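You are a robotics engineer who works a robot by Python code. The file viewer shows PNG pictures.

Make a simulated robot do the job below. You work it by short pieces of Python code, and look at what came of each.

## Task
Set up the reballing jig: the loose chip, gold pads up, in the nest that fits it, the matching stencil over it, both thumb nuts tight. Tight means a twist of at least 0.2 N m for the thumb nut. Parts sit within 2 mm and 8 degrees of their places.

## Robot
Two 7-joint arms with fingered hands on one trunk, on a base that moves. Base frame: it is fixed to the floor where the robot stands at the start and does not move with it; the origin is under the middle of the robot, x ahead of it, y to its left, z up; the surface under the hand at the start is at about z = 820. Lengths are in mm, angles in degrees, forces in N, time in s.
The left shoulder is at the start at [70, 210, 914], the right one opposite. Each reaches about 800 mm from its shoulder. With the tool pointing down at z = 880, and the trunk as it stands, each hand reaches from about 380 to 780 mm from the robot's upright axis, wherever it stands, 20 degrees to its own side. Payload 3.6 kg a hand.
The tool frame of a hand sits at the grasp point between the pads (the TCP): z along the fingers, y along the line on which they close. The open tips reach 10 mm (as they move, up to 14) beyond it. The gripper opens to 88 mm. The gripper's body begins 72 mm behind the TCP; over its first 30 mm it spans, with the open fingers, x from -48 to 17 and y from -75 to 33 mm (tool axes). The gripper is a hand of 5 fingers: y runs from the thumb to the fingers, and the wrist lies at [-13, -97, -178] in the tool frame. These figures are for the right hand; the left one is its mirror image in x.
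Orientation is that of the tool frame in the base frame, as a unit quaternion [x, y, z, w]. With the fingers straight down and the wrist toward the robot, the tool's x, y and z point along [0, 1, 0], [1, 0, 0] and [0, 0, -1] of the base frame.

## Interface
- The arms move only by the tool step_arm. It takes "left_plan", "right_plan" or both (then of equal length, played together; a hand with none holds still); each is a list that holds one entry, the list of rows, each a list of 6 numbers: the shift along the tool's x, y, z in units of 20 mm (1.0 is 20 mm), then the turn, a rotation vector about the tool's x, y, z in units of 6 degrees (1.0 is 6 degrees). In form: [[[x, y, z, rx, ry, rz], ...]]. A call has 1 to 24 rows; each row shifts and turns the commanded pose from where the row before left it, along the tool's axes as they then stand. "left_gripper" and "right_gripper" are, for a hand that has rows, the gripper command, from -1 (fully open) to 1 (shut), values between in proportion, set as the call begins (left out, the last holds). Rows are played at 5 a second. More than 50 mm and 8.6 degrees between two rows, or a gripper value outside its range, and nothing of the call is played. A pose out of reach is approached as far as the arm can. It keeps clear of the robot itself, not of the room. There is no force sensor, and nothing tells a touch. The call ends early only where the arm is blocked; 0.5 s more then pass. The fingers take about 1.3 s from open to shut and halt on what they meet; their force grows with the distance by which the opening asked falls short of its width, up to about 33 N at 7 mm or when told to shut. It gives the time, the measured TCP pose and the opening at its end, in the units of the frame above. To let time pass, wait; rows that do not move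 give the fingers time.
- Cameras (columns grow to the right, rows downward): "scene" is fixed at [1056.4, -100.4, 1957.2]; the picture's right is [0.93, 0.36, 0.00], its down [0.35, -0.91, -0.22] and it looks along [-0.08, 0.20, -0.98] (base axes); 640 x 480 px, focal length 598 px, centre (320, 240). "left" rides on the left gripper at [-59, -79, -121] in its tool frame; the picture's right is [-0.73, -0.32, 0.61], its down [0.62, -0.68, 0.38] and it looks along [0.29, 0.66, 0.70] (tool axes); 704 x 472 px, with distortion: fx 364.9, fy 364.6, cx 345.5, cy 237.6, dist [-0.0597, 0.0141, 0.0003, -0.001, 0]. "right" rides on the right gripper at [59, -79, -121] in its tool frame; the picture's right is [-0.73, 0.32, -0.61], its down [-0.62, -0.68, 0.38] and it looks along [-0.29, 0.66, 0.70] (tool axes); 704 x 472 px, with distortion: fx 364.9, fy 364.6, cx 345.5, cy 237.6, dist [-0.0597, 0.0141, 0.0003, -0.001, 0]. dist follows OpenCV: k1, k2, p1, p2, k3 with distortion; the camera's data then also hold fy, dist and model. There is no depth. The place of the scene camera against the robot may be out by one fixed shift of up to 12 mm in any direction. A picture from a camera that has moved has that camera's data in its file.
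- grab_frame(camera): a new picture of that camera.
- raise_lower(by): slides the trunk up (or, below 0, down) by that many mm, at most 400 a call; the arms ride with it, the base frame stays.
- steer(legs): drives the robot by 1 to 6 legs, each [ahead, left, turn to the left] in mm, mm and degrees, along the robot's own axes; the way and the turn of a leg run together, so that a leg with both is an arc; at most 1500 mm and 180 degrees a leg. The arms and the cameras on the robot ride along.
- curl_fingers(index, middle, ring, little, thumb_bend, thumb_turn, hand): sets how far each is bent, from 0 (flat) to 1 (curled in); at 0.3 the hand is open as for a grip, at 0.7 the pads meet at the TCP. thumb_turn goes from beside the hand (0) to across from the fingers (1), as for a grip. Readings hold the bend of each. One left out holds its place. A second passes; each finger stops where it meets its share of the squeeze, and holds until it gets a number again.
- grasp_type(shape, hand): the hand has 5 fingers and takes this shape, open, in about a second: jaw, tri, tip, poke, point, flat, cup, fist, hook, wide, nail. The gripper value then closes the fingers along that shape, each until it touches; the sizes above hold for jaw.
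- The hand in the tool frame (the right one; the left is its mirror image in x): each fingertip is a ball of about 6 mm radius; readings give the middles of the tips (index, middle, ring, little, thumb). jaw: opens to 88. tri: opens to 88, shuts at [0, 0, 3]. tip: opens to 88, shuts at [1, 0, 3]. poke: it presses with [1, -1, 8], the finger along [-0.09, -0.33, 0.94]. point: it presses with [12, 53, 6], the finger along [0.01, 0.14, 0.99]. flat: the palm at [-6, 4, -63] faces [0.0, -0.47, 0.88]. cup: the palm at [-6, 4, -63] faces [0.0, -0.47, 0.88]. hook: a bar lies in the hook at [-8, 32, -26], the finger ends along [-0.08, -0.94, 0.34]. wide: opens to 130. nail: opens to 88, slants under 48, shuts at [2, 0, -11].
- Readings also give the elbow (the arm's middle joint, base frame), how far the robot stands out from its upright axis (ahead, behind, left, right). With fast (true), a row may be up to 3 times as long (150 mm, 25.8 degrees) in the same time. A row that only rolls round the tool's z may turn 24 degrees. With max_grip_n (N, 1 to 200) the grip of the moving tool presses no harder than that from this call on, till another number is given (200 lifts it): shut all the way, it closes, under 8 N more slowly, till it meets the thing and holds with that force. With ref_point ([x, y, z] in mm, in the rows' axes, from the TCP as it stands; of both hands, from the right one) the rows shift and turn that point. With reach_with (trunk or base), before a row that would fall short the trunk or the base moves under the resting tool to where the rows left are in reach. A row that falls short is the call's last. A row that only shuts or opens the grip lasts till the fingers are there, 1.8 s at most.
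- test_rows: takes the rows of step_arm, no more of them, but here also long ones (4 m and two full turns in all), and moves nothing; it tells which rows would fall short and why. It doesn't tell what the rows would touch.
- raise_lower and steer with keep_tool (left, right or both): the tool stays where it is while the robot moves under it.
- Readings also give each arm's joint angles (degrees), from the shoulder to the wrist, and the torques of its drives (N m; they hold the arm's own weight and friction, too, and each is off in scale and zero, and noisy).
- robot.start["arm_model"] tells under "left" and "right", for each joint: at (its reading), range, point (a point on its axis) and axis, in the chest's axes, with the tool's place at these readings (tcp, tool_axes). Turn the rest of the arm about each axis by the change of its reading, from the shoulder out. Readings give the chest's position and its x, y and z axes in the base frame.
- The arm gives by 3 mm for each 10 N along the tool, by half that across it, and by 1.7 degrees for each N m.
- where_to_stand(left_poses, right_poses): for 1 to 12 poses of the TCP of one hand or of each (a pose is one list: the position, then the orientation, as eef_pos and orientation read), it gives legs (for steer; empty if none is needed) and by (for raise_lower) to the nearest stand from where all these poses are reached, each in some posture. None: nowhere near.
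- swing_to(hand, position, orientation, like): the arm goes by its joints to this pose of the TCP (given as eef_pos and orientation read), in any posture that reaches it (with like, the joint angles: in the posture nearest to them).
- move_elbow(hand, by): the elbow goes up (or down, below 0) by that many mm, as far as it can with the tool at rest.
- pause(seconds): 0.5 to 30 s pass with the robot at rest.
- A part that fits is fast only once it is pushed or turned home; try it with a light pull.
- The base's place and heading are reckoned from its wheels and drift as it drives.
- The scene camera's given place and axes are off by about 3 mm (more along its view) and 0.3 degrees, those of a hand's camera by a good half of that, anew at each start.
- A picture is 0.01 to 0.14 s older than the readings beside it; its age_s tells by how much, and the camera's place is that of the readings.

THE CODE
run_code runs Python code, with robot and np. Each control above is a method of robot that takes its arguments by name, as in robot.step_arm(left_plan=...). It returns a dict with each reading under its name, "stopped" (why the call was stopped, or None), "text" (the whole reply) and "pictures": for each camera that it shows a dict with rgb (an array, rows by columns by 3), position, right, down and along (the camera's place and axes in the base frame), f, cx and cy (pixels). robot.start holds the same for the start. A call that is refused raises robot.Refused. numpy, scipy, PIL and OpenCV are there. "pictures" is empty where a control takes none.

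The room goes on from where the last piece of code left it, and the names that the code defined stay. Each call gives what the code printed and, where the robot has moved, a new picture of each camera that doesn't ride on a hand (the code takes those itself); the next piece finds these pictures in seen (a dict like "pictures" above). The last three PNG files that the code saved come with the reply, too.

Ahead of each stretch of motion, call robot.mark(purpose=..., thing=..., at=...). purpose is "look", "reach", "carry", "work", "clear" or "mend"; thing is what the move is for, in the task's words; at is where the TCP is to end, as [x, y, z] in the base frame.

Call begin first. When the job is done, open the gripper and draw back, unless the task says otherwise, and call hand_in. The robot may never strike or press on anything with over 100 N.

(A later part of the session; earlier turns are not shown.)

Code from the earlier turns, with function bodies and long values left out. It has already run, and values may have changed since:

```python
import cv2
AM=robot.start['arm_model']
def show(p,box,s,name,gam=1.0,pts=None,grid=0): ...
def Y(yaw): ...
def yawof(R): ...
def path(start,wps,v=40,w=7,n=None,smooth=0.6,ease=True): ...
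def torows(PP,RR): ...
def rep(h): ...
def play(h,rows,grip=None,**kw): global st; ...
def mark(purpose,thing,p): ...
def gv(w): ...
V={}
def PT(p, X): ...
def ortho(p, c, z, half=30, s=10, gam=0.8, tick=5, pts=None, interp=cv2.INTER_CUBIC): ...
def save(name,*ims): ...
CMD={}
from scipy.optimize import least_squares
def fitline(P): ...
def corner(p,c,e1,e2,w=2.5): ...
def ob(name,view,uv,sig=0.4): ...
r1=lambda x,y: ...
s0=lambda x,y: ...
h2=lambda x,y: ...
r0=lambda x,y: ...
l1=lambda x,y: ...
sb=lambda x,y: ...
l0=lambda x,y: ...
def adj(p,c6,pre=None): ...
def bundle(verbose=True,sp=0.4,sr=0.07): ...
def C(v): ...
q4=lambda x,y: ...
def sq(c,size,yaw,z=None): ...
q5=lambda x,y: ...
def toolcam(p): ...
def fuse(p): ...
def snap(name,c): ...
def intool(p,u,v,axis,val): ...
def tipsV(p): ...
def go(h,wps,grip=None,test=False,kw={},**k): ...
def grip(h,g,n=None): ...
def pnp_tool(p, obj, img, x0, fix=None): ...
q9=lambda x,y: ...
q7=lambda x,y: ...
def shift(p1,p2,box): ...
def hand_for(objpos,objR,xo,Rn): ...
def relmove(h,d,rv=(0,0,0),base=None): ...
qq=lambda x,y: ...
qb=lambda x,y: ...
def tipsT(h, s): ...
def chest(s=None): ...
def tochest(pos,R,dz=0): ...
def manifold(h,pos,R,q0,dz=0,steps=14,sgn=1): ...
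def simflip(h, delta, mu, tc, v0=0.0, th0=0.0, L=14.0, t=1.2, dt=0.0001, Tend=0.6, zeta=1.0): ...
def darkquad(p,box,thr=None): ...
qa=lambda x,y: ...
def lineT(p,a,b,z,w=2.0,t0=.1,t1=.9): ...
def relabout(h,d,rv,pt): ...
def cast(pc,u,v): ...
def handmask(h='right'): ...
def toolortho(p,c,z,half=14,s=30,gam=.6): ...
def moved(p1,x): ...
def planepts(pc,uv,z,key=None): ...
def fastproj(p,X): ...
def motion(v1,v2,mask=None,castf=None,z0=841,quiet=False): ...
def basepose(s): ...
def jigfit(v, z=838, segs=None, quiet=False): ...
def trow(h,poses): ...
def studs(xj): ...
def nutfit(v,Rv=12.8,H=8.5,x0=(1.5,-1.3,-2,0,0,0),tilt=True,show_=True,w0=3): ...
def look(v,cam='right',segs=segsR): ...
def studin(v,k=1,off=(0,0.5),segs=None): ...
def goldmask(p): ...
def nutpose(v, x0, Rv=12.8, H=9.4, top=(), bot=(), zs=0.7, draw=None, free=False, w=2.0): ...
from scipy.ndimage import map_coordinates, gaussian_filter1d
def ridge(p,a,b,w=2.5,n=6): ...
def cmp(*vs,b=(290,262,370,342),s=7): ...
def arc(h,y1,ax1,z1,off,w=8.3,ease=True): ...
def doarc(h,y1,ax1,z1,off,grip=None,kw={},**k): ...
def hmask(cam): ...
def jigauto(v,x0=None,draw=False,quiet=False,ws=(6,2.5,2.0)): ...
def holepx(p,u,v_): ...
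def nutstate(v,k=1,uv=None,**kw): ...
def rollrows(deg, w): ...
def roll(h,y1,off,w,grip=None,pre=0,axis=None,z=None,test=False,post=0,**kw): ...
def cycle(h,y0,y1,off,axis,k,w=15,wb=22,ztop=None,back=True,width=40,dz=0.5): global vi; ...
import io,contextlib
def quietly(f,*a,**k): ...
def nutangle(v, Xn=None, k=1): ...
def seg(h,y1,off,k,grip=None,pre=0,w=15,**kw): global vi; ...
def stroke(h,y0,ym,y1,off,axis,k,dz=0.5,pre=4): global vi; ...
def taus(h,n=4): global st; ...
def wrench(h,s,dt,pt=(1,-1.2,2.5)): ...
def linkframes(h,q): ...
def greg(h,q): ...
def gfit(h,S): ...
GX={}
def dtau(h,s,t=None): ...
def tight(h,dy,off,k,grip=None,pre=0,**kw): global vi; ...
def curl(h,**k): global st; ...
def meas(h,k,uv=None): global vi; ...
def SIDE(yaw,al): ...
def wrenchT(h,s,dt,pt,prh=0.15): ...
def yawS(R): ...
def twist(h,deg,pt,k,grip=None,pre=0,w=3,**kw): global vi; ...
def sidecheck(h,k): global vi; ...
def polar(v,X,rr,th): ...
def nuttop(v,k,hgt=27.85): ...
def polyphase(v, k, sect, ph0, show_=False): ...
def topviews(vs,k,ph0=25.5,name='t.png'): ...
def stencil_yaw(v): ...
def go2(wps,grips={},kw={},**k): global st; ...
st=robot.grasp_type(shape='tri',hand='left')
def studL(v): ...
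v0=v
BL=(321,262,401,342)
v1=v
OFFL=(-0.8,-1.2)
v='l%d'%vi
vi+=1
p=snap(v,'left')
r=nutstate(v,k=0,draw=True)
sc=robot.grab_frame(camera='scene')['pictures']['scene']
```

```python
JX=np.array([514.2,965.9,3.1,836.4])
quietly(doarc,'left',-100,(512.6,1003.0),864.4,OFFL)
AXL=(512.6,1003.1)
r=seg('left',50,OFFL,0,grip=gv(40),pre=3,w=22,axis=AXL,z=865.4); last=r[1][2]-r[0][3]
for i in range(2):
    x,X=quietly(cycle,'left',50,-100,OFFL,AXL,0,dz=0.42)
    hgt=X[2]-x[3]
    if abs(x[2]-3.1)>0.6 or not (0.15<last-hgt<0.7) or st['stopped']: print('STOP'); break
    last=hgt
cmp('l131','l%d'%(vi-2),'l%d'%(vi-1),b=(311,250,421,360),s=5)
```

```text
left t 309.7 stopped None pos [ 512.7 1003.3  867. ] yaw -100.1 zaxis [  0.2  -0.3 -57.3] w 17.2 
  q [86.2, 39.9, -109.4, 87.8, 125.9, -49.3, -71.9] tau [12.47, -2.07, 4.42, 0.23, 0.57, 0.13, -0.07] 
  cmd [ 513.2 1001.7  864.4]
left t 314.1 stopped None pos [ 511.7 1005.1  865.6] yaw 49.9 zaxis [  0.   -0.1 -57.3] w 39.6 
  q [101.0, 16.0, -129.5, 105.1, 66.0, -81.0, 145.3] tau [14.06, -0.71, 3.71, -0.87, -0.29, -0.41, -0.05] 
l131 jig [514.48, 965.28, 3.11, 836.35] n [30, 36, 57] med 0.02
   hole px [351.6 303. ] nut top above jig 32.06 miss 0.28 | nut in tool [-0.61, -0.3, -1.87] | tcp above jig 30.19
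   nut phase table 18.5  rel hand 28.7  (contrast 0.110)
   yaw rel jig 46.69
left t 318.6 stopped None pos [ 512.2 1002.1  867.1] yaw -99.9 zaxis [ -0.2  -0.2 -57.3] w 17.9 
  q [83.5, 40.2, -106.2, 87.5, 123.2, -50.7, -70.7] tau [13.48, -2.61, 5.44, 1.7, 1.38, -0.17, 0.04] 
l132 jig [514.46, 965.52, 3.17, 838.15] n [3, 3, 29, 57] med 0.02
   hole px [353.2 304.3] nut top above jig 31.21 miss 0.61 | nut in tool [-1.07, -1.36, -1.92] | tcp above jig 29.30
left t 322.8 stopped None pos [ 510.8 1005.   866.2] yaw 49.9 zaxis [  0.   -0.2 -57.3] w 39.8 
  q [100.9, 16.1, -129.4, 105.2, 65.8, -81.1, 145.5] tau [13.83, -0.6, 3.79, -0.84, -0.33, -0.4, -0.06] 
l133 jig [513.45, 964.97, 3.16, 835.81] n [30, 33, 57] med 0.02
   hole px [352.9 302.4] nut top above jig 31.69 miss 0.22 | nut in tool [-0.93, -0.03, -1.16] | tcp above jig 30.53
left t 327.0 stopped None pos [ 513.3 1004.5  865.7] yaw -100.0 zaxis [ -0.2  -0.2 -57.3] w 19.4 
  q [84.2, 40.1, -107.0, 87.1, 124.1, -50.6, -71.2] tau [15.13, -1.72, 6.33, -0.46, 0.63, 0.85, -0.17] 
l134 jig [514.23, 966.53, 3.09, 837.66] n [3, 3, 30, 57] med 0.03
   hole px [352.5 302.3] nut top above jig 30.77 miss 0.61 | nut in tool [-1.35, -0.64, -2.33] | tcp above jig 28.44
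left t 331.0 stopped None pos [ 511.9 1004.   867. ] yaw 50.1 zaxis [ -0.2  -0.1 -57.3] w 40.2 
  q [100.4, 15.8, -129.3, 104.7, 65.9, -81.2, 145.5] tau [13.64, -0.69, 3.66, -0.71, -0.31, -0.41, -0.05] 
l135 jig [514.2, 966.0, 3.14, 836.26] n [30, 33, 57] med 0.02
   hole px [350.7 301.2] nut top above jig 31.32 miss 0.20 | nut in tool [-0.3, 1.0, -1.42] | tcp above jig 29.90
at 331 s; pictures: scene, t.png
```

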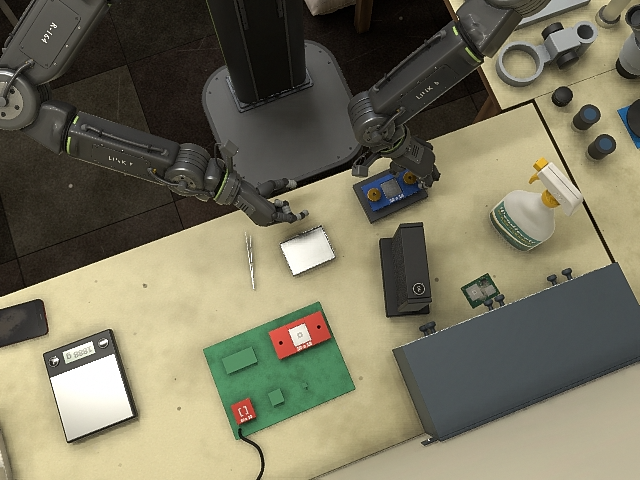

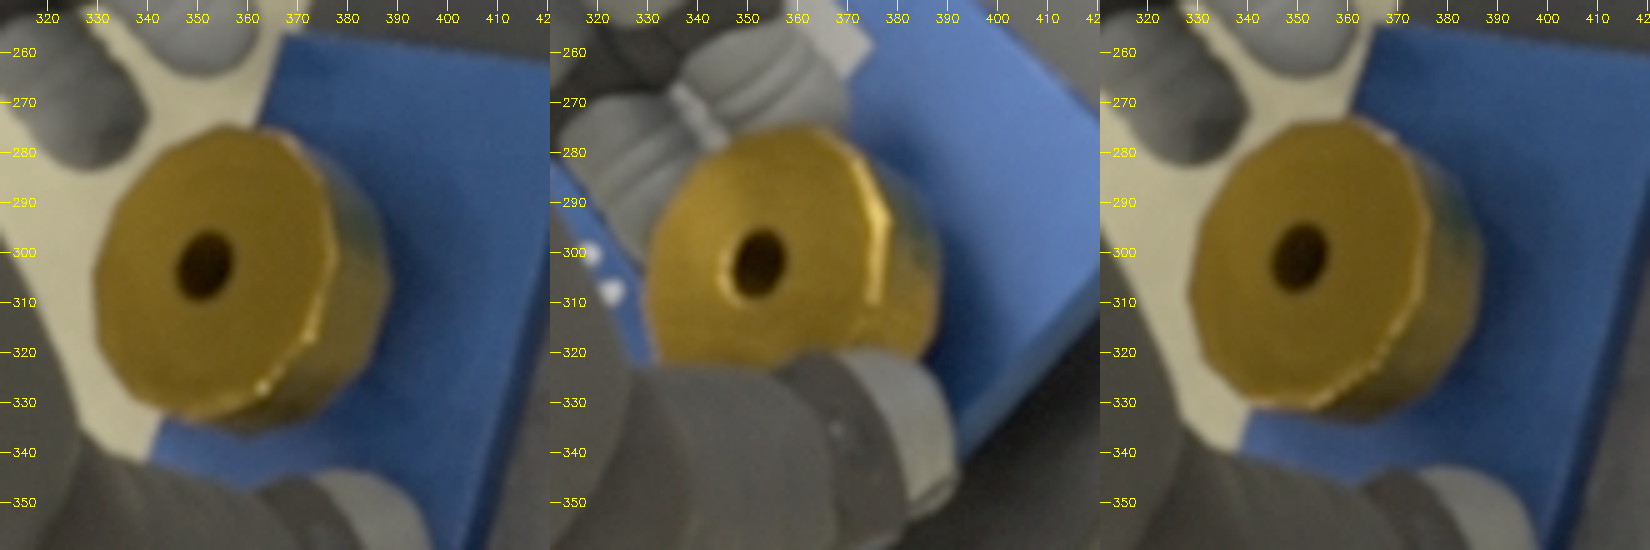

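```python
for i in range(6):
    x,X=quietly(cycle,'left',50,-100,OFFL,AXL,0,dz=0.38)
    hgt=X[2]-x[3]
    if abs(x[2]-3.1)>0.6 or not (0.15<last-hgt<0.7) or st['stopped']: print('STOP'); break
    last=hgt
cmp('l135','l%d'%(vi-2),'l%d'%(vi-1),b=(311,250,421,360),s=5)
```

```text
left t 335.7 stopped None pos [ 512.1 1004.2  867.4] yaw -100.2 zaxis [  0.   -0.1 -57.3] w 18.5 
  q [84.8, 40.0, -108.1, 87.4, 124.7, -50.0, -71.8] tau [15.78, -2.22, 5.86, -0.3, 0.56, 0.83, -0.15] 
l136 jig [514.46, 965.63, 3.09, 838.69] n [3, 3, 29, 57] med 0.03
   hole px [350.7 304.2] nut top above jig 30.47 miss 0.51 | nut in tool [0.15, -0.3, -1.56] | tcp above jig 28.91
left t 339.9 stopped None pos [ 512.6 1005.4  865.3] yaw 49.9 zaxis [  0.    0.  -57.3] w 39.9 
  q [100.8, 15.6, -129.7, 104.8, 66.0, -80.9, 145.6] tau [13.41, -0.15, 3.71, -0.68, -0.28, -0.35, -0.02] 
l137 jig [514.75, 965.68, 3.06, 836.54] n [30, 33, 57] med 0.02
   hole px [351.  303.1] nut top above jig 30.93 miss 0.26 | nut in tool [-0.33, -0.2, -1.86] | tcp above jig 29.06
left t 344.5 stopped None pos [ 512.4 1003.   865.7] yaw -100.2 zaxis [ -0.1  -0.3 -57.3] w 19.6 
  q [85.6, 39.9, -108.7, 87.3, 125.9, -49.8, -72.3] tau [15.38, -1.79, 5.68, 0.24, 0.96, 0.37, -0.07] 
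l138 jig [514.0, 965.95, 3.09, 837.01] n [3, 3, 30, 57] med 0.02
   hole px [353.6 303. ] nut top above jig 30.22 miss 0.55 | nut in tool [-1.51, -1.03, -2.0] | tcp above jig 28.23
left t 348.7 stopped None pos [ 512.7 1005.1  865.5] yaw 49.9 zaxis [  0.   -0.1 -57.3] w 40.4 
  q [100.2, 16.2, -128.9, 104.7, 65.4, -81.5, 145.2] tau [13.69, -0.73, 3.9, -0.7, -0.35, -0.41, -0.07] 
l139 jig [514.54, 965.88, 3.04, 836.28] n [30, 36, 57] med 0.02
   hole px [352.  304.2] nut top above jig 30.50 miss 0.26 | nut in tool [-0.11, -0.32, -0.98] | tcp above jig 29.52
left t 353.1 stopped None pos [ 513.8 1003.9  864.9] yaw -100.1 zaxis [ -0.1  -0.5 -57.3] w 20.0 
  q [83.7, 40.1, -106.7, 87.0, 124.0, -50.4, -71.8] tau [14.3, -2.67, 5.96, 0.73, 1.15, 0.48, -0.09] 
l140 jig [514.17, 965.9, 3.1, 837.49] n [3, 3, 30, 57] med 0.02
   hole px [353.8 302. ] nut top above jig 29.63 miss 0.59 | nut in tool [-1.86, -0.81, -2.18] | tcp above jig 27.46
left t 357.4 stopped None pos [ 512.3 1005.7  865.8] yaw 49.6 zaxis [  0.   -0.2 -57.3] w 40.4 
  q [100.7, 16.2, -129.4, 105.1, 65.4, -81.0, 145.3] tau [14.36, -0.82, 3.74, -0.81, -0.3, -0.42, -0.06] 
l141 jig [514.76, 965.61, 3.13, 836.37] n [30, 36, 57] med 0.02
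   hole px [353.6 303.5] nut top above jig 30.12 miss 0.23 | nut in tool [-0.93, -0.51, -0.94] | tcp above jig 29.18
left t 362.0 stopped None pos [ 512.9 1003.1  865.5] yaw -100.1 zaxis [  0.1  -0.1 -57.3] w 16.7 
  q [84.6, 40.1, -107.6, 87.5, 124.2, -50.0, -71.4] tau [13.95, -1.32, 4.51, 1.11, 0.82, -0.24, 0.05] 
l142 jig [514.25, 966.34, 3.11, 836.75] n [3, 3, 31, 57] med 0.02
   hole px [355.  302.7] nut top above jig 29.40 miss 0.56 | nut in tool [-1.76, -0.75, -1.11] | tcp above jig 28.30
left t 366.1 stopped None pos [ 513.2 1004.8  864.6] yaw 49.4 zaxis [ -0.1  -0.  -57.3] w 39.3 
  q [100.4, 15.9, -129.4, 104.7, 65.4, -81.1, 145.1] tau [14.34, -0.19, 3.54, -0.71, -0.43, -0.38, -0.01] 
l143 jig [514.82, 965.66, 3.08, 836.54] n [30, 36, 57] med 0.02
   hole px [350.8 304.8] nut top above jig 29.74 miss 0.22 | nut in tool [0.3, -0.47, -1.39] | tcp above jig 28.36
left t 370.7 stopped None pos [ 512.3 1003.3  863.9] yaw -100.1 zaxis [ -0.   -0.3 -57.3] w 17.9 
  q [84.6, 39.9, -108.2, 87.3, 124.8, -49.5, -72.0] tau [15.41, -2.33, 5.68, 0.12, 0.71, 0.64, -0.13] 
l144 jig [514.28, 966.43, 3.1, 836.74] n [3, 3, 29, 57] med 0.02
   hole px [352.1 304.7] nut top above jig 28.85 miss 0.53 | nut in tool [-0.59, -1.26, -2.02] | tcp above jig 26.83
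left t 375.0 stopped None pos [ 513.2 1006.8  864.4] yaw 49.4 zaxis [  0.3  -0.3 -57.3] w 40.3 
  q [100.5, 16.3, -129.3, 105.2, 65.2, -81.1, 145.2] tau [13.93, -0.74, 3.82, -0.77, -0.3, -0.4, -0.07] 
l145 jig [515.09, 966.82, 3.1, 836.42] n [30, 36, 57] med 0.02
   hole px [352.9 304.7] nut top above jig 29.24 miss 0.31 | nut in tool [-0.44, -0.84, -1.03] | tcp above jig 28.21
left t 379.5 stopped None pos [ 511.3 1004.3  863.6] yaw -100.0 zaxis [  0.   -0.4 -57.3] w 18.8 
  q [85.2, 40.0, -108.5, 87.5, 125.4, -49.5, -72.1] tau [14.85, -1.64, 6.05, -0.29, 0.73, 0.62, -0.12] 
l146 jig [513.13, 966.27, 3.11, 837.09] n [3, 3, 31, 57] med 0.02
   hole px [352.3 303.9] nut top above jig 28.43 miss 0.54 | nut in tool [-0.8, -0.95, -2.0] | tcp above jig 26.44
left t 383.8 stopped None pos [ 512.5 1006.9  864.3] yaw 49.8 zaxis [  0.1   0.  -57.3] w 40.5 
  q [100.2, 16.3, -129.0, 104.9, 65.1, -81.5, 145.1] tau [14.02, -0.74, 3.89, -0.71, -0.29, -0.42, -0.06] 
l147 jig [514.65, 966.36, 3.17, 836.12] n [30, 36, 57] med 0.02
   hole px [354.1 304.8] nut top above jig 29.04 miss 0.28 | nut in tool [-0.71, -0.94, -0.56] | tcp above jig 28.48
at 384 s; pictures: scene, t.png
```

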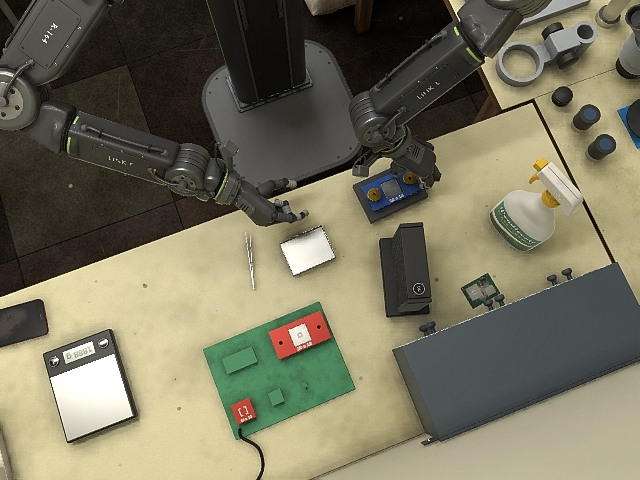

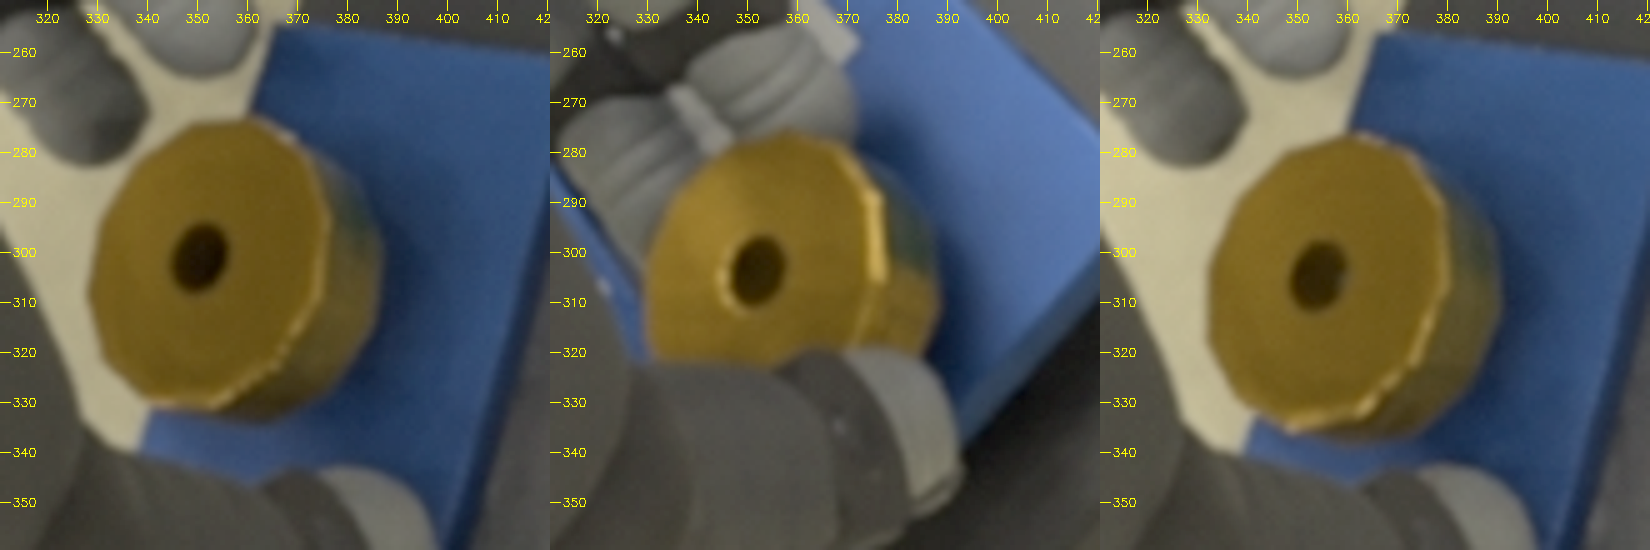

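```python
def phase12(v,X,mask_fingers=True):
    p=V[v]; pc=C(p); s=10; half=17
    a=ortho(pc,X[:2],X[2],half=half,s=s,gam=1,tick=0).astype('f4'); a=np.log(cv2.GaussianBlur(a,(0,0),3.0)+15)
    g=(np.arange(a.shape[0])+.5)/s-half; N,A=np.meshgrid(-g,-g,indexing='ij'); rr=np.hypot(N,A); th=np.arctan2(A,N)
    gn=-np.gradient(a,axis=0); ga=-np.gradient(a,axis=1)
    # gold side only: drop sectors where the inside is not gold
    r_,g_,b_=[np.exp(a[...,i]) for i in range(3)]; gold=((r_-b_)/(r_+g_+b_)>0.17)
    tb=((np.degrees(th)%360)//5).astype(int); good=np.array([gold[(tb==i)&(rr>9.5)&(rr<11.3)].mean()>0.97 for i in range(72)]); good=good&np.roll(good,1)&np.roll(good,-1)
    m=(rr>11.6)&(rr<13.5)&good[tb]; z=np.zeros(72,complex); wsum=np.zeros(72)
    for c in range(3):
        ph=np.arctan2(ga[...,c],gn[...,c]); w=(gn[...,c]**2+ga[...,c]**2)*m*(np.abs(np.cos(ph-th))>np.cos(np.radians(24)))
        np.add.at(z,tb,w*np.exp(12j*ph)); np.add.at(wsum,tb,w)
    ws=gaussian_filter1d(wsum,3,mode='wrap'); wt=1/(ws+0.3*np.median(ws[good])+1e-9)
    Z_=(z*wt).sum(); return (np.degrees(np.angle(Z_))/12-15)%30, abs(Z_)/(wsum*wt).sum(), good.sum()*5
def ph_of(v,k,x0=None):
    with contextlib.redirect_stdout(io.StringIO()): x,X=nutstate(v,k=k,x0=x0)
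    f,q,n=phase12(v,X); return round((f-x[2])%30,1),round(q,2),int(n),round(X[2]-x[3],2)
tot=0;prev=None
for i in [129]+list(range(131,148,2)):
    f=ph_of('l%d'%i,0); 
    if prev is not None: d=150-((f[0]-prev+5)%30-5); tot+=d
    prev=f[0]; print(i,f,tot)
J1=np.array([509.2,958.8,-1.15,838.7]); J2=np.array([510.8,965.6,0.6,838.7])
for i in (80,83,87,95,96,97,98,99,100,101,102,103,104): print(i,ph_of('r%d'%i,1,J1))
for i in (107,109,111,112,113,114,115,116): print(i,ph_of('r%d'%i,1,J2))
pc=C('l147'); x=jigauto('l147',quiet=True); s=studs(x)[1]; h_=PT(pc,[np.r_[s+[0,1],x[3]+27.8]]); print('right nut now',phase12('l147',np.r_[s+[0.3,0.8],x[3]+27.8]),x[2])
```

```text
129 (np.float64(11.0), np.float64(0.29), 270, np.float64(32.47)) 0
131 (np.float64(14.8), np.float64(0.41), 360, np.float64(32.06)) 146.2
133 (np.float64(22.2), np.float64(0.52), 360, np.float64(31.69)) 288.79999999999995
135 (np.float64(27.0), np.float64(0.4), 360, np.float64(31.32)) 433.99999999999994
137 (np.float64(6.9), np.float64(0.5), 360, np.float64(30.93)) 574.0999999999999
139 (np.float64(7.9), np.float64(0.37), 360, np.float64(30.5)) 723.0999999999999
141 (np.float64(16.0), np.float64(0.4), 360, np.float64(30.12)) 864.9999999999999
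143 (np.float64(24.4), np.float64(0.44), 360, np.float64(29.74)) 1006.5999999999999
145 (np.float64(27.4), np.float64(0.46), 360, np.float64(29.24)) 1153.6
147 (np.float64(8.7), np.float64(0.43), 360, np.float64(29.04)) 1292.3
80 (np.float64(17.4), np.float64(0.23), 260, np.float64(31.76))
83 (np.float64(23.7), np.float64(0.37), 360, np.float64(31.26))
87 (np.float64(27.3), np.float64(0.31), 360, np.float64(30.23))
95 (np.float64(7.1), np.float64(0.31), 360, np.float64(28.46))
96 (np.float64(13.0), np.float64(0.27), 265, np.float64(28.49))
97 (np.float64(22.8), np.float64(0.37), 270, np.float64(28.31))
98 (np.float64(23.0), np.float64(0.27), 360, np.float64(27.9))
99 (np.float64(24.1), np.float64(0.23), 285, np.float64(27.99))
100 (np.float64(23.1), np.float64(0.36), 275, np.float64(27.98))
101 (np.float64(24.4), np.float64(0.46), 360, np.float64(28.16))
102 (np.float64(24.3), np.float64(0.39), 360, np.float64(27.99))
103 (np.float64(22.3), np.float64(0.2), 275, np.float64(28.04))
104 (np.float64(22.8), np.float64(0.19), 285, np.float64(28.24))
107 (np.float64(25.0), np.float64(0.31), 360, np.float64(28.1))
109 (np.float64(24.5), np.float64(0.29), 360, np.float64(28.27))
111 (np.float64(24.9), np.float64(0.39), 360, np.float64(27.79))
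112 (np.float64(25.4), np.float64(0.32), 360, np.float64(27.76))
113 (np.float64(25.1), np.float64(0.24), 255, np.float64(27.81))
114 (np.float64(25.3), np.float64(0.28), 360, np.float64(28.23))
115 (np.float64(27.0), np.float64(0.15), 250, np.float64(27.77))
116 (np.float64(24.7), np.float64(0.25), 250, np.float64(28.14))
right nut now (np.float64(13.254952970226896), np.float64(0.6115649430149578), np.int64(360)) 3.1727306652891816
at 384 s; pictures: none, as the robot has not moved
```

```python
print(np.round(AM['left']['at'],1),np.round(AM['right']['at'],1))
def gfitL(S):
    h='left'; x0=GX['right'][:28].copy(); x0[2::4]*=-1
    Yy=np.array([greg(h,s[h+'_joint angles']) for s in S]); Tt=np.array([s[h+'_joint torques'] for s in S]); sd=np.array([.4,.4,.3,.25,.08,.08,.04])
    def f(x): return np.r_[((Yy@x[:28]*(1+x[35:])+x[28:35]-Tt)/sd).ravel(),(x[:28]-x0)/0.03,x[28:35]/sd/1.5,x[35:]/.06]
    s=least_squares(f,np.r_[x0,np.zeros(14)],loss='soft_l1'); x=s.x; r=Yy@x[:28]*(1+x[35:])+x[28:35]-Tt
    print('n',len(S),'mad',(1.48*np.median(np.abs(r),0)).round(3).tolist(),x[28:].round(2).tolist()); return x
SLf=[V['l%d'%i]['st'] for i in [64,122,123,125,126]+list(range(131,148,2))]+[V['l%d'%i]['st'] for i in (122,123,125,126)]+[V[k]['st'] for k in ('r10','r30','r50','r65','r80','r100')]
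GX['left']=gfitL(SLf)
LOG=[]
def stepL(y1,grip=None,pre=0,w=15,**kw):
    global vi
    with contextlib.redirect_stdout(io.StringIO()): roll('left',y1,OFFL,w,grip=grip,pre=pre,**kw)
    v='l%d'%vi; vi+=1; p=snap(v,'left')
    with contextlib.redirect_stdout(io.StringIO()): x,X=nutstate(v,k=0); w_=wrench('left',st,dtau('left',st),pt=(-0.8,-1.2,2.5))
    f,q,n=phase12(v,X); yw=yawof(p['tcp'][1]); rel=(f-yw)%30
    print(v,'yaw %.1f'%yw,'jig %.2f'%x[2],'phase/jig %.1f'%((f-x[2])%30),'rel hand %.1f'%rel,'q %.2f'%q,'h %.2f'%(X[2]-x[3]),'thumb',st['left_fingertips'][4],'tau7',st['left_joint torques'][6],'F',w_[:3].round(1).tolist(),'Tz %.3f'%w_[5],st['stopped'] or '')
    LOG.append((v,yw,f,rel,w_)); return rel,w_[5],x[2]
for i in range(132,147,2): s=V['l%d'%i]['st']; wrench('left',s,dtau('left',s),pt=(-0.8,-1.2,2.5))
r0=stepL(-30,grip=1,pre=4,max_grip_n=8)
for y in (-55,-78,-100):
    r1=stepL(y,w=10)
    if abs((r1[0]-r0[0]+15)%30-15)>4 or abs(r1[2]-3.1)>0.7: print('bite'); break
```

```text
[ 142.5   38.2 -105.7  106.8   99.9  -80.9   66.2] [ 153.6   52.  -119.9   93.8  105.6  -80.9   36.4]
n 24 mad [0.326, 0.711, 0.175, 0.129, 0.096, 0.037, 0.024] [0.27, -0.34, -0.17, -0.01, -0.18, 0.07, -0.03, 0.03, 0.18, -0.04, -0.07, 0.02, -0.01, 0.0]
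   wrench by hand: F [-2.5, 4.4, -1.6] T [-0.21, -0.167, 0.172] sd Tz 0.061 resid [0.2, 1.7, 1.0, 4.0, -2.2, 0.7, 0.7]
   wrench by hand: F [3.4, 2.8, -0.7] T [-0.188, -0.149, 0.152] sd Tz 0.061 resid [0.1, 1.5, 0.9, 3.6, -2.0, 0.7, 0.6]
   wrench by hand: F [3.4, 3.2, -0.8] T [-0.048, -0.145, 0.144] sd Tz 0.061 resid [-1.9, 2.6, 2.8, 2.9, -1.5, 0.5, 0.3]
   wrench by hand: F [0.6, 2.6, -2.2] T [-0.212, -0.13, 0.132] sd Tz 0.061 resid [-1.3, 1.5, 2.9, 3.3, -2.5, 0.4, 0.8]
   wrench by hand: F [1.0, 4.6, -0.8] T [-0.255, -0.169, 0.184] sd Tz 0.061 resid [-0.0, 1.6, 1.5, 4.3, -2.6, 0.7, 0.9]
   wrench by hand: F [-2.5, 1.9, -1.0] T [-0.081, -0.087, 0.07] sd Tz 0.061 resid [-1.3, 1.3, 2.2, 2.0, -1.3, 0.2, 0.4]
   wrench by hand: F [2.3, 3.5, -0.8] T [-0.082, -0.143, 0.163] sd Tz 0.061 resid [-1.8, 2.3, 2.8, 3.0, -1.7, 0.5, 0.4]
   wrench by hand: F [2.2, 2.5, -0.9] T [-0.214, -0.146, 0.132] sd Tz 0.061 resid [0.2, 1.4, 1.1, 3.7, -2.2, 0.6, 0.7]
l148 yaw -30.5 jig 3.13 phase/jig 22.9 rel hand 26.6 q 0.26 h 28.53 thumb [-1.0, -16.8, 1.1] tau7 0.02 F [-1.6, 0.1, -0.1] Tz -0.021 
l149 yaw -55.2 jig 3.25 phase/jig 25.5 rel hand 24.0 q 0.22 h 28.50 thumb [-1.0, -16.8, 1.1] tau7 -0.02 F [-0.7, 3.3, -0.2] Tz 0.057 
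l150 yaw -78.5 jig 3.12 phase/jig 0.7 rel hand 22.3 q 0.38 h 27.96 thumb [0.4, -16.9, 3.0] tau7 -0.02 F [-1.4, 1.4, -1.5] Tz 0.138 
bite
at 390 s; pictures: scene
```

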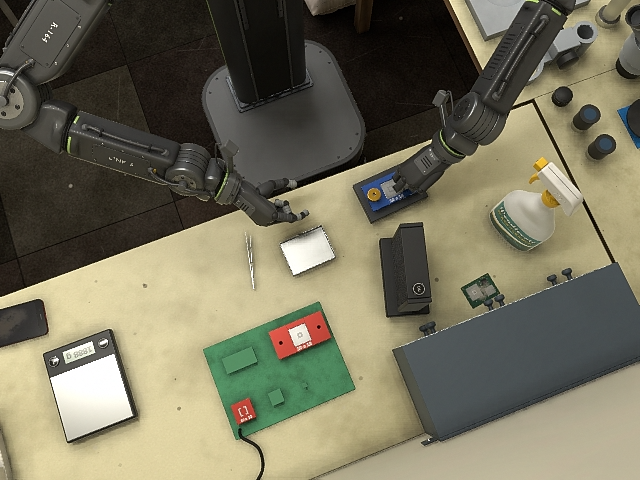

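```python
def gtrue(q): return greg('right',q)@GX['right'][:28]
def fitL(S):
    G=np.array([gtrue(s['left_joint angles']) for s in S]); Tt=np.array([s['left_joint torques'] for s in S]); sd=np.array([.4,.4,.3,.25,.08,.08,.04])
    s=least_squares(lambda x:np.r_[((G*(1+x[7:])+x[:7]-Tt)/sd).ravel(),x[:7]/sd/1.5,x[7:]/.05],np.zeros(14),loss='soft_l1'); x=s.x
    print('mad',(1.48*np.median(np.abs(G*(1+x[7:])+x[:7]-Tt),0)).round(3).tolist(),x.round(2).tolist()); return x
XL=fitL(SLf); _dtau=dtau
def dtau(h,s,t=None):
    if h=='right': return _dtau(h,s,t)
    return np.array(s['left_joint torques'] if t is None else t)-(gtrue(s['left_joint angles'])*(1+XL[7:])+XL[:7])
for i in (130,132,134,136,138,140,142,144,146,148,149,150): s=V['l%d'%i]['st']; print(i,end=''); wrench('left',s,dtau('left',s),pt=(-0.8,-1.2,2.5))
r1=stepL(-100,w=10)
cmp('l149','l150','l151',b=(311,250,421,360),s=5)
```

```text
mad [0.313, 0.631, 0.186, 0.128, 0.093, 0.038, 0.024] [0.01, -0.46, -0.31, 0.08, -0.13, 0.04, -0.05, 0.03, 0.18, -0.05, -0.06, 0.01, -0.02, -0.0]
130   wrench by hand: F [-0.9, 1.5, 2.5] T [-0.044, -0.11, 0.115] sd Tz 0.067 resid [0.7, 0.5, -0.4, 1.8, -1.5, 0.4, 0.5]
132   wrench by hand: F [-2.3, 4.3, -1.7] T [-0.212, -0.158, 0.156] sd Tz 0.061 resid [0.2, 1.5, 1.0, 3.8, -2.2, 0.7, 0.7]
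134   wrench by hand: F [3.6, 2.7, -0.7] T [-0.189, -0.139, 0.137] sd Tz 0.061 resid [0.2, 1.4, 0.9, 3.4, -1.9, 0.6, 0.6]
136   wrench by hand: F [3.6, 3.1, -0.8] T [-0.048, -0.134, 0.128] sd Tz 0.061 resid [-1.9, 2.4, 2.8, 2.7, -1.5, 0.5, 0.3]
138   wrench by hand: F [0.8, 2.5, -2.2] T [-0.211, -0.12, 0.117] sd Tz 0.061 resid [-1.2, 1.4, 2.9, 3.2, -2.4, 0.3, 0.8]
140   wrench by hand: F [1.2, 4.5, -0.8] T [-0.255, -0.159, 0.168] sd Tz 0.061 resid [0.0, 1.5, 1.4, 4.1, -2.5, 0.6, 0.9]
142   wrench by hand: F [-2.3, 1.8, -1.0] T [-0.082, -0.077, 0.054] sd Tz 0.061 resid [-1.3, 1.2, 2.1, 1.8, -1.3, 0.2, 0.4]
144   wrench by hand: F [2.5, 3.4, -0.9] T [-0.082, -0.132, 0.147] sd Tz 0.061 resid [-1.8, 2.2, 2.8, 2.8, -1.7, 0.4, 0.4]
146   wrench by hand: F [2.4, 2.4, -0.9] T [-0.213, -0.136, 0.116] sd Tz 0.061 resid [0.2, 1.2, 1.1, 3.5, -2.1, 0.6, 0.7]
148   wrench by hand: F [-1.5, 0.2, -0.0] T [-0.054, 0.01, -0.019] sd Tz 0.059 resid [0.8, -0.7, -0.5, -0.4, 0.5, 0.1, -0.1]
149   wrench by hand: F [-0.5, 3.3, -0.3] T [0.16, -0.053, 0.052] sd Tz 0.073 resid [-2.3, 2.9, 1.9, 1.3, -2.4, 0.2, 0.8]
150   wrench by hand: F [-1.2, 1.4, -1.5] T [-0.226, -0.162, 0.124] sd Tz 0.067 resid [0.9, -0.4, 0.3, 2.6, -3.3, -0.0, 1.4]
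l151 yaw -100.3 jig 3.13 phase/jig 11.2 rel hand 24.7 q 0.25 h 28.13 thumb [0.4, -16.9, 3.0] tau7 -0.04 F [-0.4, 3.1, -0.6] Tz 0.137
at 391 s; pictures: scene, t.png
```

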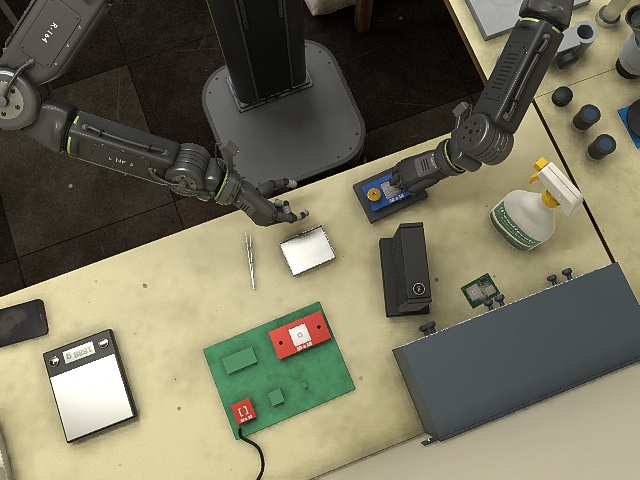

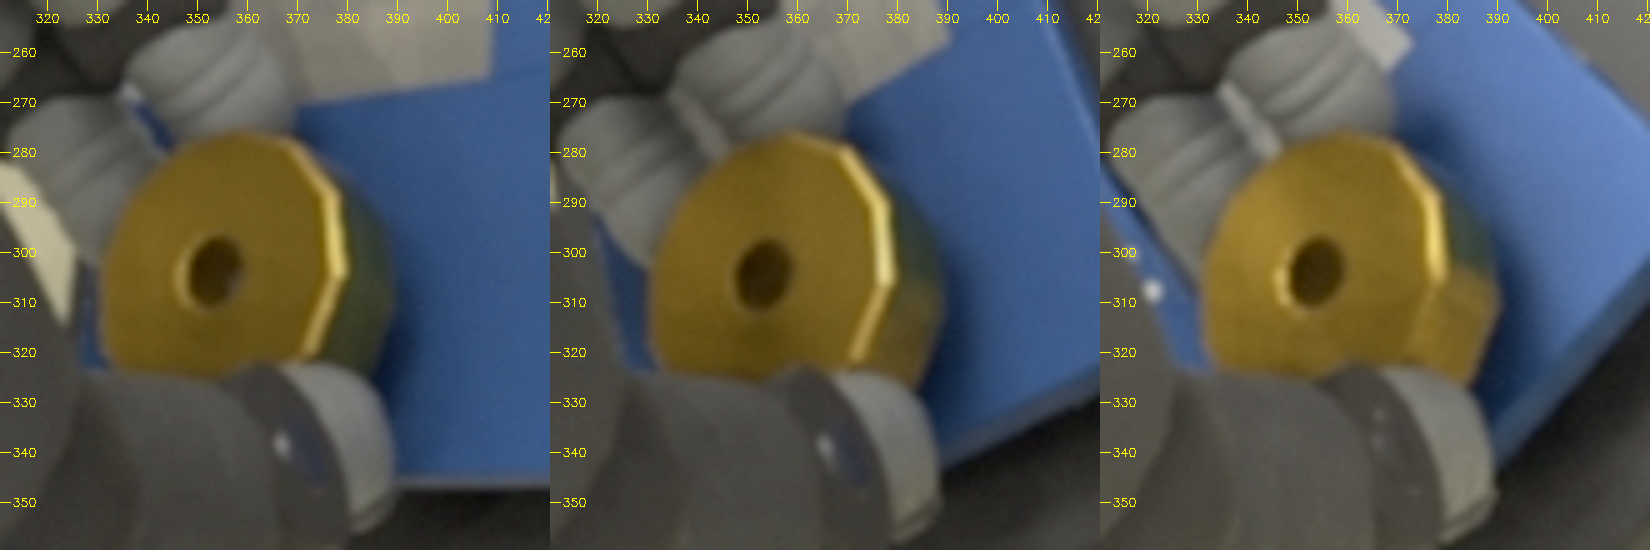

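```python
stepL(20,grip=gv(40),pre=3,w=22,axis=AXL,z=CMD['left'][0][2]-0.45)
r0=stepL(6,grip=1,pre=4,w=7)
for y in (-8,-22,-36,-50,-64):
    r1=stepL(y,w=7); lag=(r1[0]-r0[0]+8)%30-8
    if lag>5 or abs(r1[2]-3.1)>0.7: print('bite',lag); break
cmp('l%d'%(vi-3),'l%d'%(vi-2),'l%d'%(vi-1),b=(311,250,421,360),s=5)
```

```text
l152 yaw 19.6 jig 3.09 phase/jig 9.4 rel hand 22.9 q 0.38 h 27.93 thumb [0.1, -27.1, 3.5] tau7 -0.02 F [-0.5, 0.5, -0.0] Tz -0.028 
l153 yaw 5.6 jig 3.03 phase/jig 28.0 rel hand 25.4 q 0.22 h 27.53 thumb [-0.5, -18.1, 3.5] tau7 -0.03 F [-1.1, 3.8, 1.0] Tz 0.107 
l154 yaw -8.5 jig 3.04 phase/jig 18.1 rel hand 29.6 q 0.29 h 28.17 thumb [-2.4, -16.9, 3.1] tau7 -0.08 F [0.8, 4.8, 1.1] Tz 0.083 
l155 yaw -22.4 jig 3.11 phase/jig 5.5 rel hand 1.1 q 0.26 h 28.24 thumb [-0.9, -17.5, 2.8] tau7 -0.16 F [1.9, 4.1, 1.2] Tz 0.134 
bite 5.644300327473161
at 401 s; pictures: scene, t.png
```

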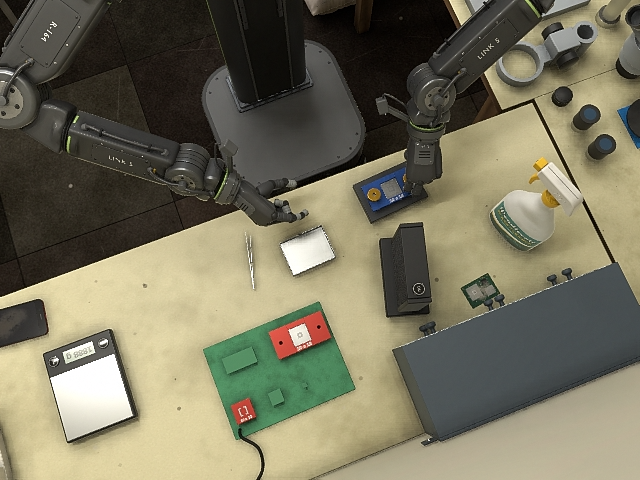

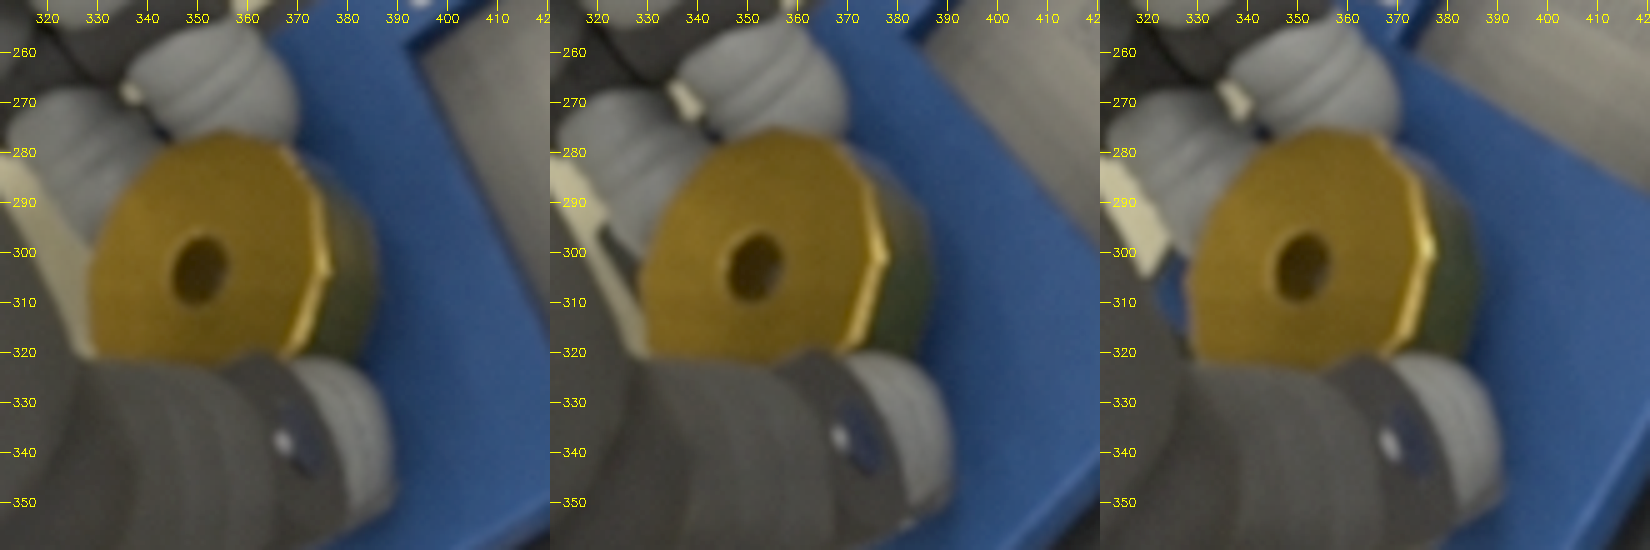

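```python
prev=LOG[-1][2]
for y in (-34,-46,-58,-70):
    r1=stepL(y,w=6); adv=(prev-LOG[-1][2]+8)%30-8; prev=LOG[-1][2]; print('   advanced %.1f'%adv)
    if adv<3 or abs(r1[2]-3.1)>0.7: break
cmp('l%d'%(vi-3),'l%d'%(vi-2),'l%d'%(vi-1),b=(311,250,421,360),s=5)
```

```text
l156 yaw -34.4 jig 3.17 phase/jig 0.4 rel hand 7.9 q 0.32 h 28.37 thumb [2.8, -15.7, 3.1] tau7 -0.05 F [0.1, 5.0, -0.2] Tz 0.039 
   advanced 5.1
l157 yaw -46.2 jig 3.12 phase/jig 28.2 rel hand 17.5 q 0.27 h 28.39 thumb [-0.7, -16.6, 2.8] tau7 -0.02 F [-2.4, 3.3, -0.7] Tz 0.091 
   advanced 2.2
at 404 s; pictures: scene, t.png
```

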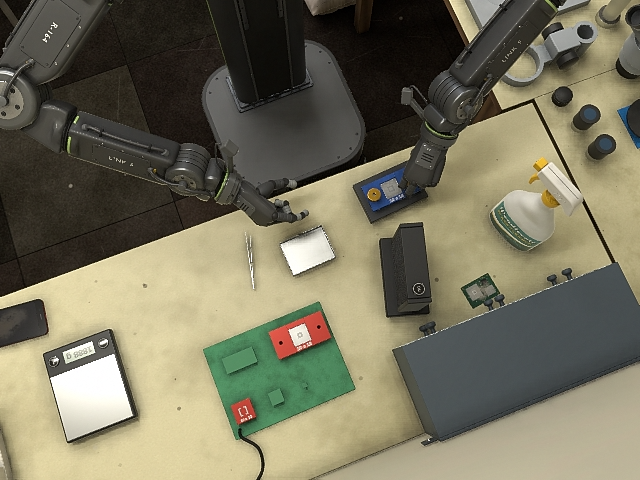

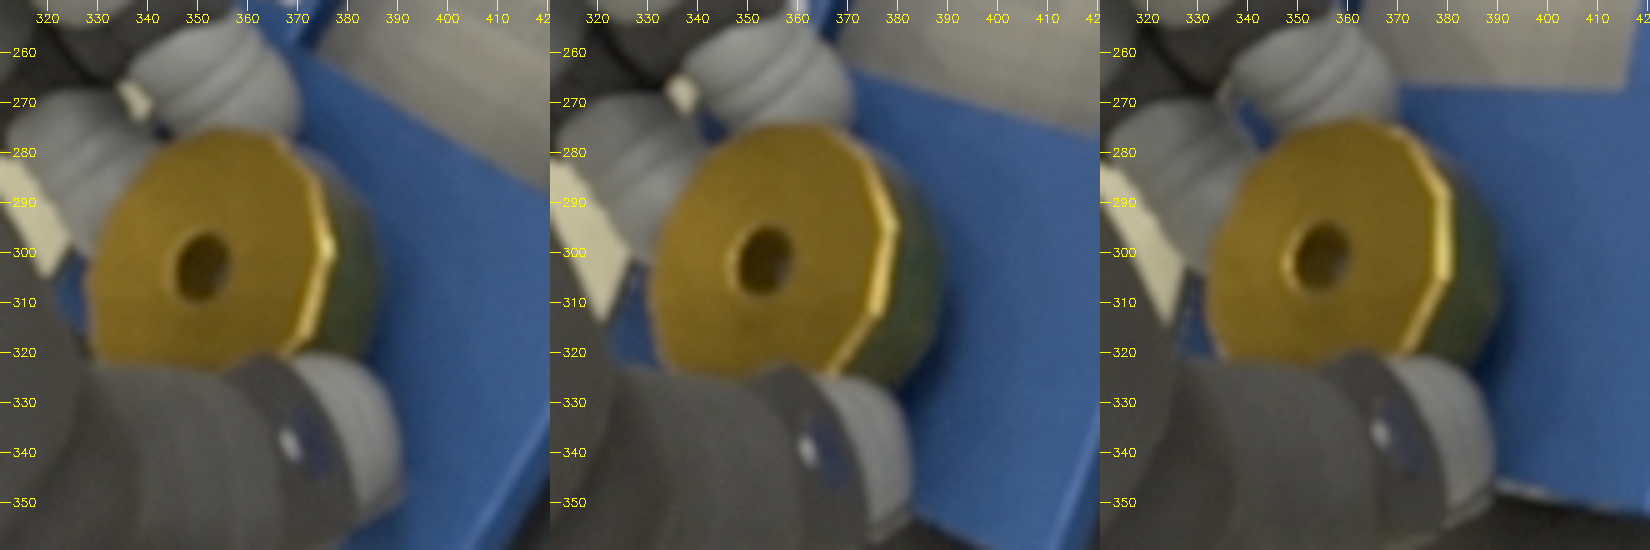

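```python
mark('reach','second thumb nut',(512.5,1004.5,863))
c,R=CMD['left']; ax=c+R@np.r_[OFFL,0]; print(ax)
PP,RR=path(CMD['left'],[(c+[0,0,8],R,8),((512.3,1003.3,882),Y(-20),8)],w=8,smooth=0.4)
quietly(play,'left',[[0]*6]*2+torows(PP,RR),gv(44)); CMD['left']=(PP[-1],RR[-1])
st=robot.grasp_type(shape='tip',hand='left')
OFFT=(-0.3,-0.8); R1=Y(16); tgt=np.array([512.0,1003.3,ax[2]-0.3])-R1@np.r_[OFFT,0]
quietly(go,'left',[(tgt+[0,0,8],Y(22),8),(tgt,R1,5)],grip=gv(40),w=8,smooth=0.3)
def lookL():
    global vi
    v='l%d'%vi; vi+=1; p=snap(v,'left'); x,X=nutstate(v,k=0); f,q,n=phase12(v,X); pp,R=p['tcp']
    h_=holepx(p,*PT(C(v),[X])[0]); print('   phase/jig %.1f rel hand %.1f'%((f-x[2])%30,(f-yawof(R))%30),'tips',[st['left_fingertips'][i] for i in (0,4)]); wrench('left',st,dtau('left',st),pt=(-0.3,-0.8,2.5)); return v
v=lookL(); save('t.png',toolortho(V[v],(0,0),-1.3,half=32,s=13))
```

```text
[ 512.6 1003.1  861.8]
left t 407.0 stopped None pos [ 511.7 1005.3  882.6] yaw -20.3 zaxis [ -0.3  -0.2 -57.3] w 43.8 
  q [87.6, 45.2, -112.2, 116.8, 39.3, -52.2, 73.1] tau [11.82, -0.82, 5.01, 0.59, -0.56, 0.09, 0.0] 
left t 410.1 stopped None pos [ 510.8 1003.2  864.5] yaw 15.7 zaxis [ -0.1  -0.1 -57.3] w 39.4 
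  q [91.8, 31.8, -120.1, 114.7, 40.6, -74.9, 115.2] tau [13.41, 0.21, 4.16, 0.56, -0.64, -0.18, -0.06] 
  cmd [ 512.7 1003.8  861.5] err [-1.9 -0.6  3. ]
l158 jig [514.55, 965.4, 2.99, 837.17] n [3, 39, 45, 57] med 0.03
   hole px [350.6 300.6] nut top above jig 27.80 miss 0.03 | nut in tool [-0.15, 1.57, -1.0] | tcp above jig 26.80
   phase/jig 28.5 rel hand 15.9 tips [[0.2, 24.9, 3.9], [0.0, -27.1, 3.3]]
   wrench by hand: F [0.8, 0.1, -0.7] T [0.008, -0.124, 0.102] sd Tz 0.059 resid [-0.9, -1.8, 1.2, -0.9, 0.4, -0.7, -0.3]
at 410 s; pictures: scene, t.png
```

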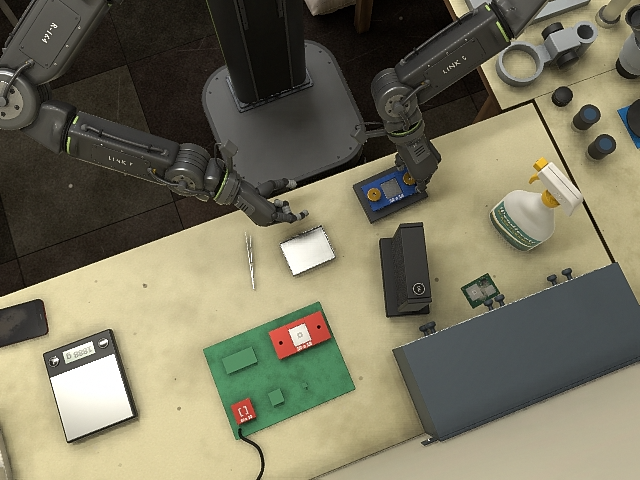

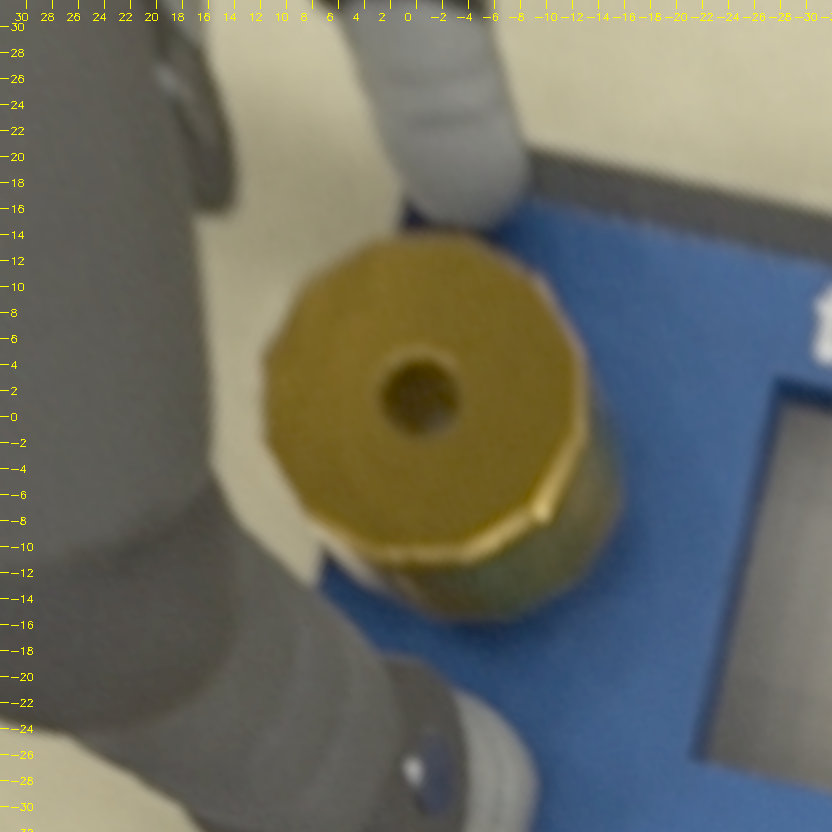

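```python
mark('work','second thumb nut',(512.5,1004.5,863))
tgt=relmove('left',(0,1.4,0.4)); PP,RR=path(CMD['left'],[tgt],n=1,ease=False)
quietly(play,'left',torows(PP,RR)+[[0]*6]*5,1,max_grip_n=28); CMD['left']=tgt
va=lookL()
def tw(d,w=6):
    with contextlib.redirect_stdout(io.StringIO()): roll('left',yawof(CMD['left'][1])-d,OFFT,w)
    print('cmd yaw %.1f'%yawof(CMD['left'][1]),'w',st['left_gripper_width'],st['left_joint torques'],st['stopped']); return lookL()
vb=tw(12)
save('t.png',*[toolortho(V[q],(0,-2),-1.3,half=26,s=12) for q in (va,vb)])
```

```text
left t 411.9 stopped None pos [ 512.8 1007.   863. ] yaw 15.7 zaxis [ -0.1   0.  -57.3] w 17.2 
  q [91.8, 31.9, -120.1, 114.4, 40.6, -74.7, 114.8] tau [13.8, -2.8, 5.7, 0.45, -1.2, 0.49, 0.1] 
l159 jig [514.55, 965.41, 3.01, 837.0] n [3, 39, 48, 57] med 0.03
   hole px [355.  300.6] nut top above jig 27.78 miss 0.07 | nut in tool [-2.3, -0.17, -1.49] | tcp above jig 26.29
   phase/jig 29.1 rel hand 16.4 tips [[0.0, 13.4, 2.8], [1.2, -16.7, 1.4]]
   wrench by hand: F [-5.1, 1.1, 0.2] T [-0.145, 0.07, -0.009] sd Tz 0.059 resid [-0.4, 2.1, 1.2, -0.3, 0.4, 0.7, -0.2]
cmd yaw 4.0 w 17.1 [14.16, -4.52, 6.53, 1.31, -1.6, 1.27, 0.14] None
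l160 jig [514.13, 965.48, 3.08, 837.5] n [6, 33, 33, 57] med 0.03
   hole px [356.1 299.5] nut top above jig 27.62 miss 0.15 | nut in tool [-3.22, -0.36, -1.94] | tcp above jig 25.70
   phase/jig 23.6 rel hand 22.7 tips [[0.0, 13.4, 2.8], [-0.9, -16.3, 2.3]]
   wrench by hand: F [-8.5, 2.4, 0.2] T [-0.279, 0.069, 0.113] sd Tz 0.059 resid [-1.1, 2.4, 3.1, -1.6, 1.5, 0.8, -0.7]
at 413 s; pictures: scene, t.png
```

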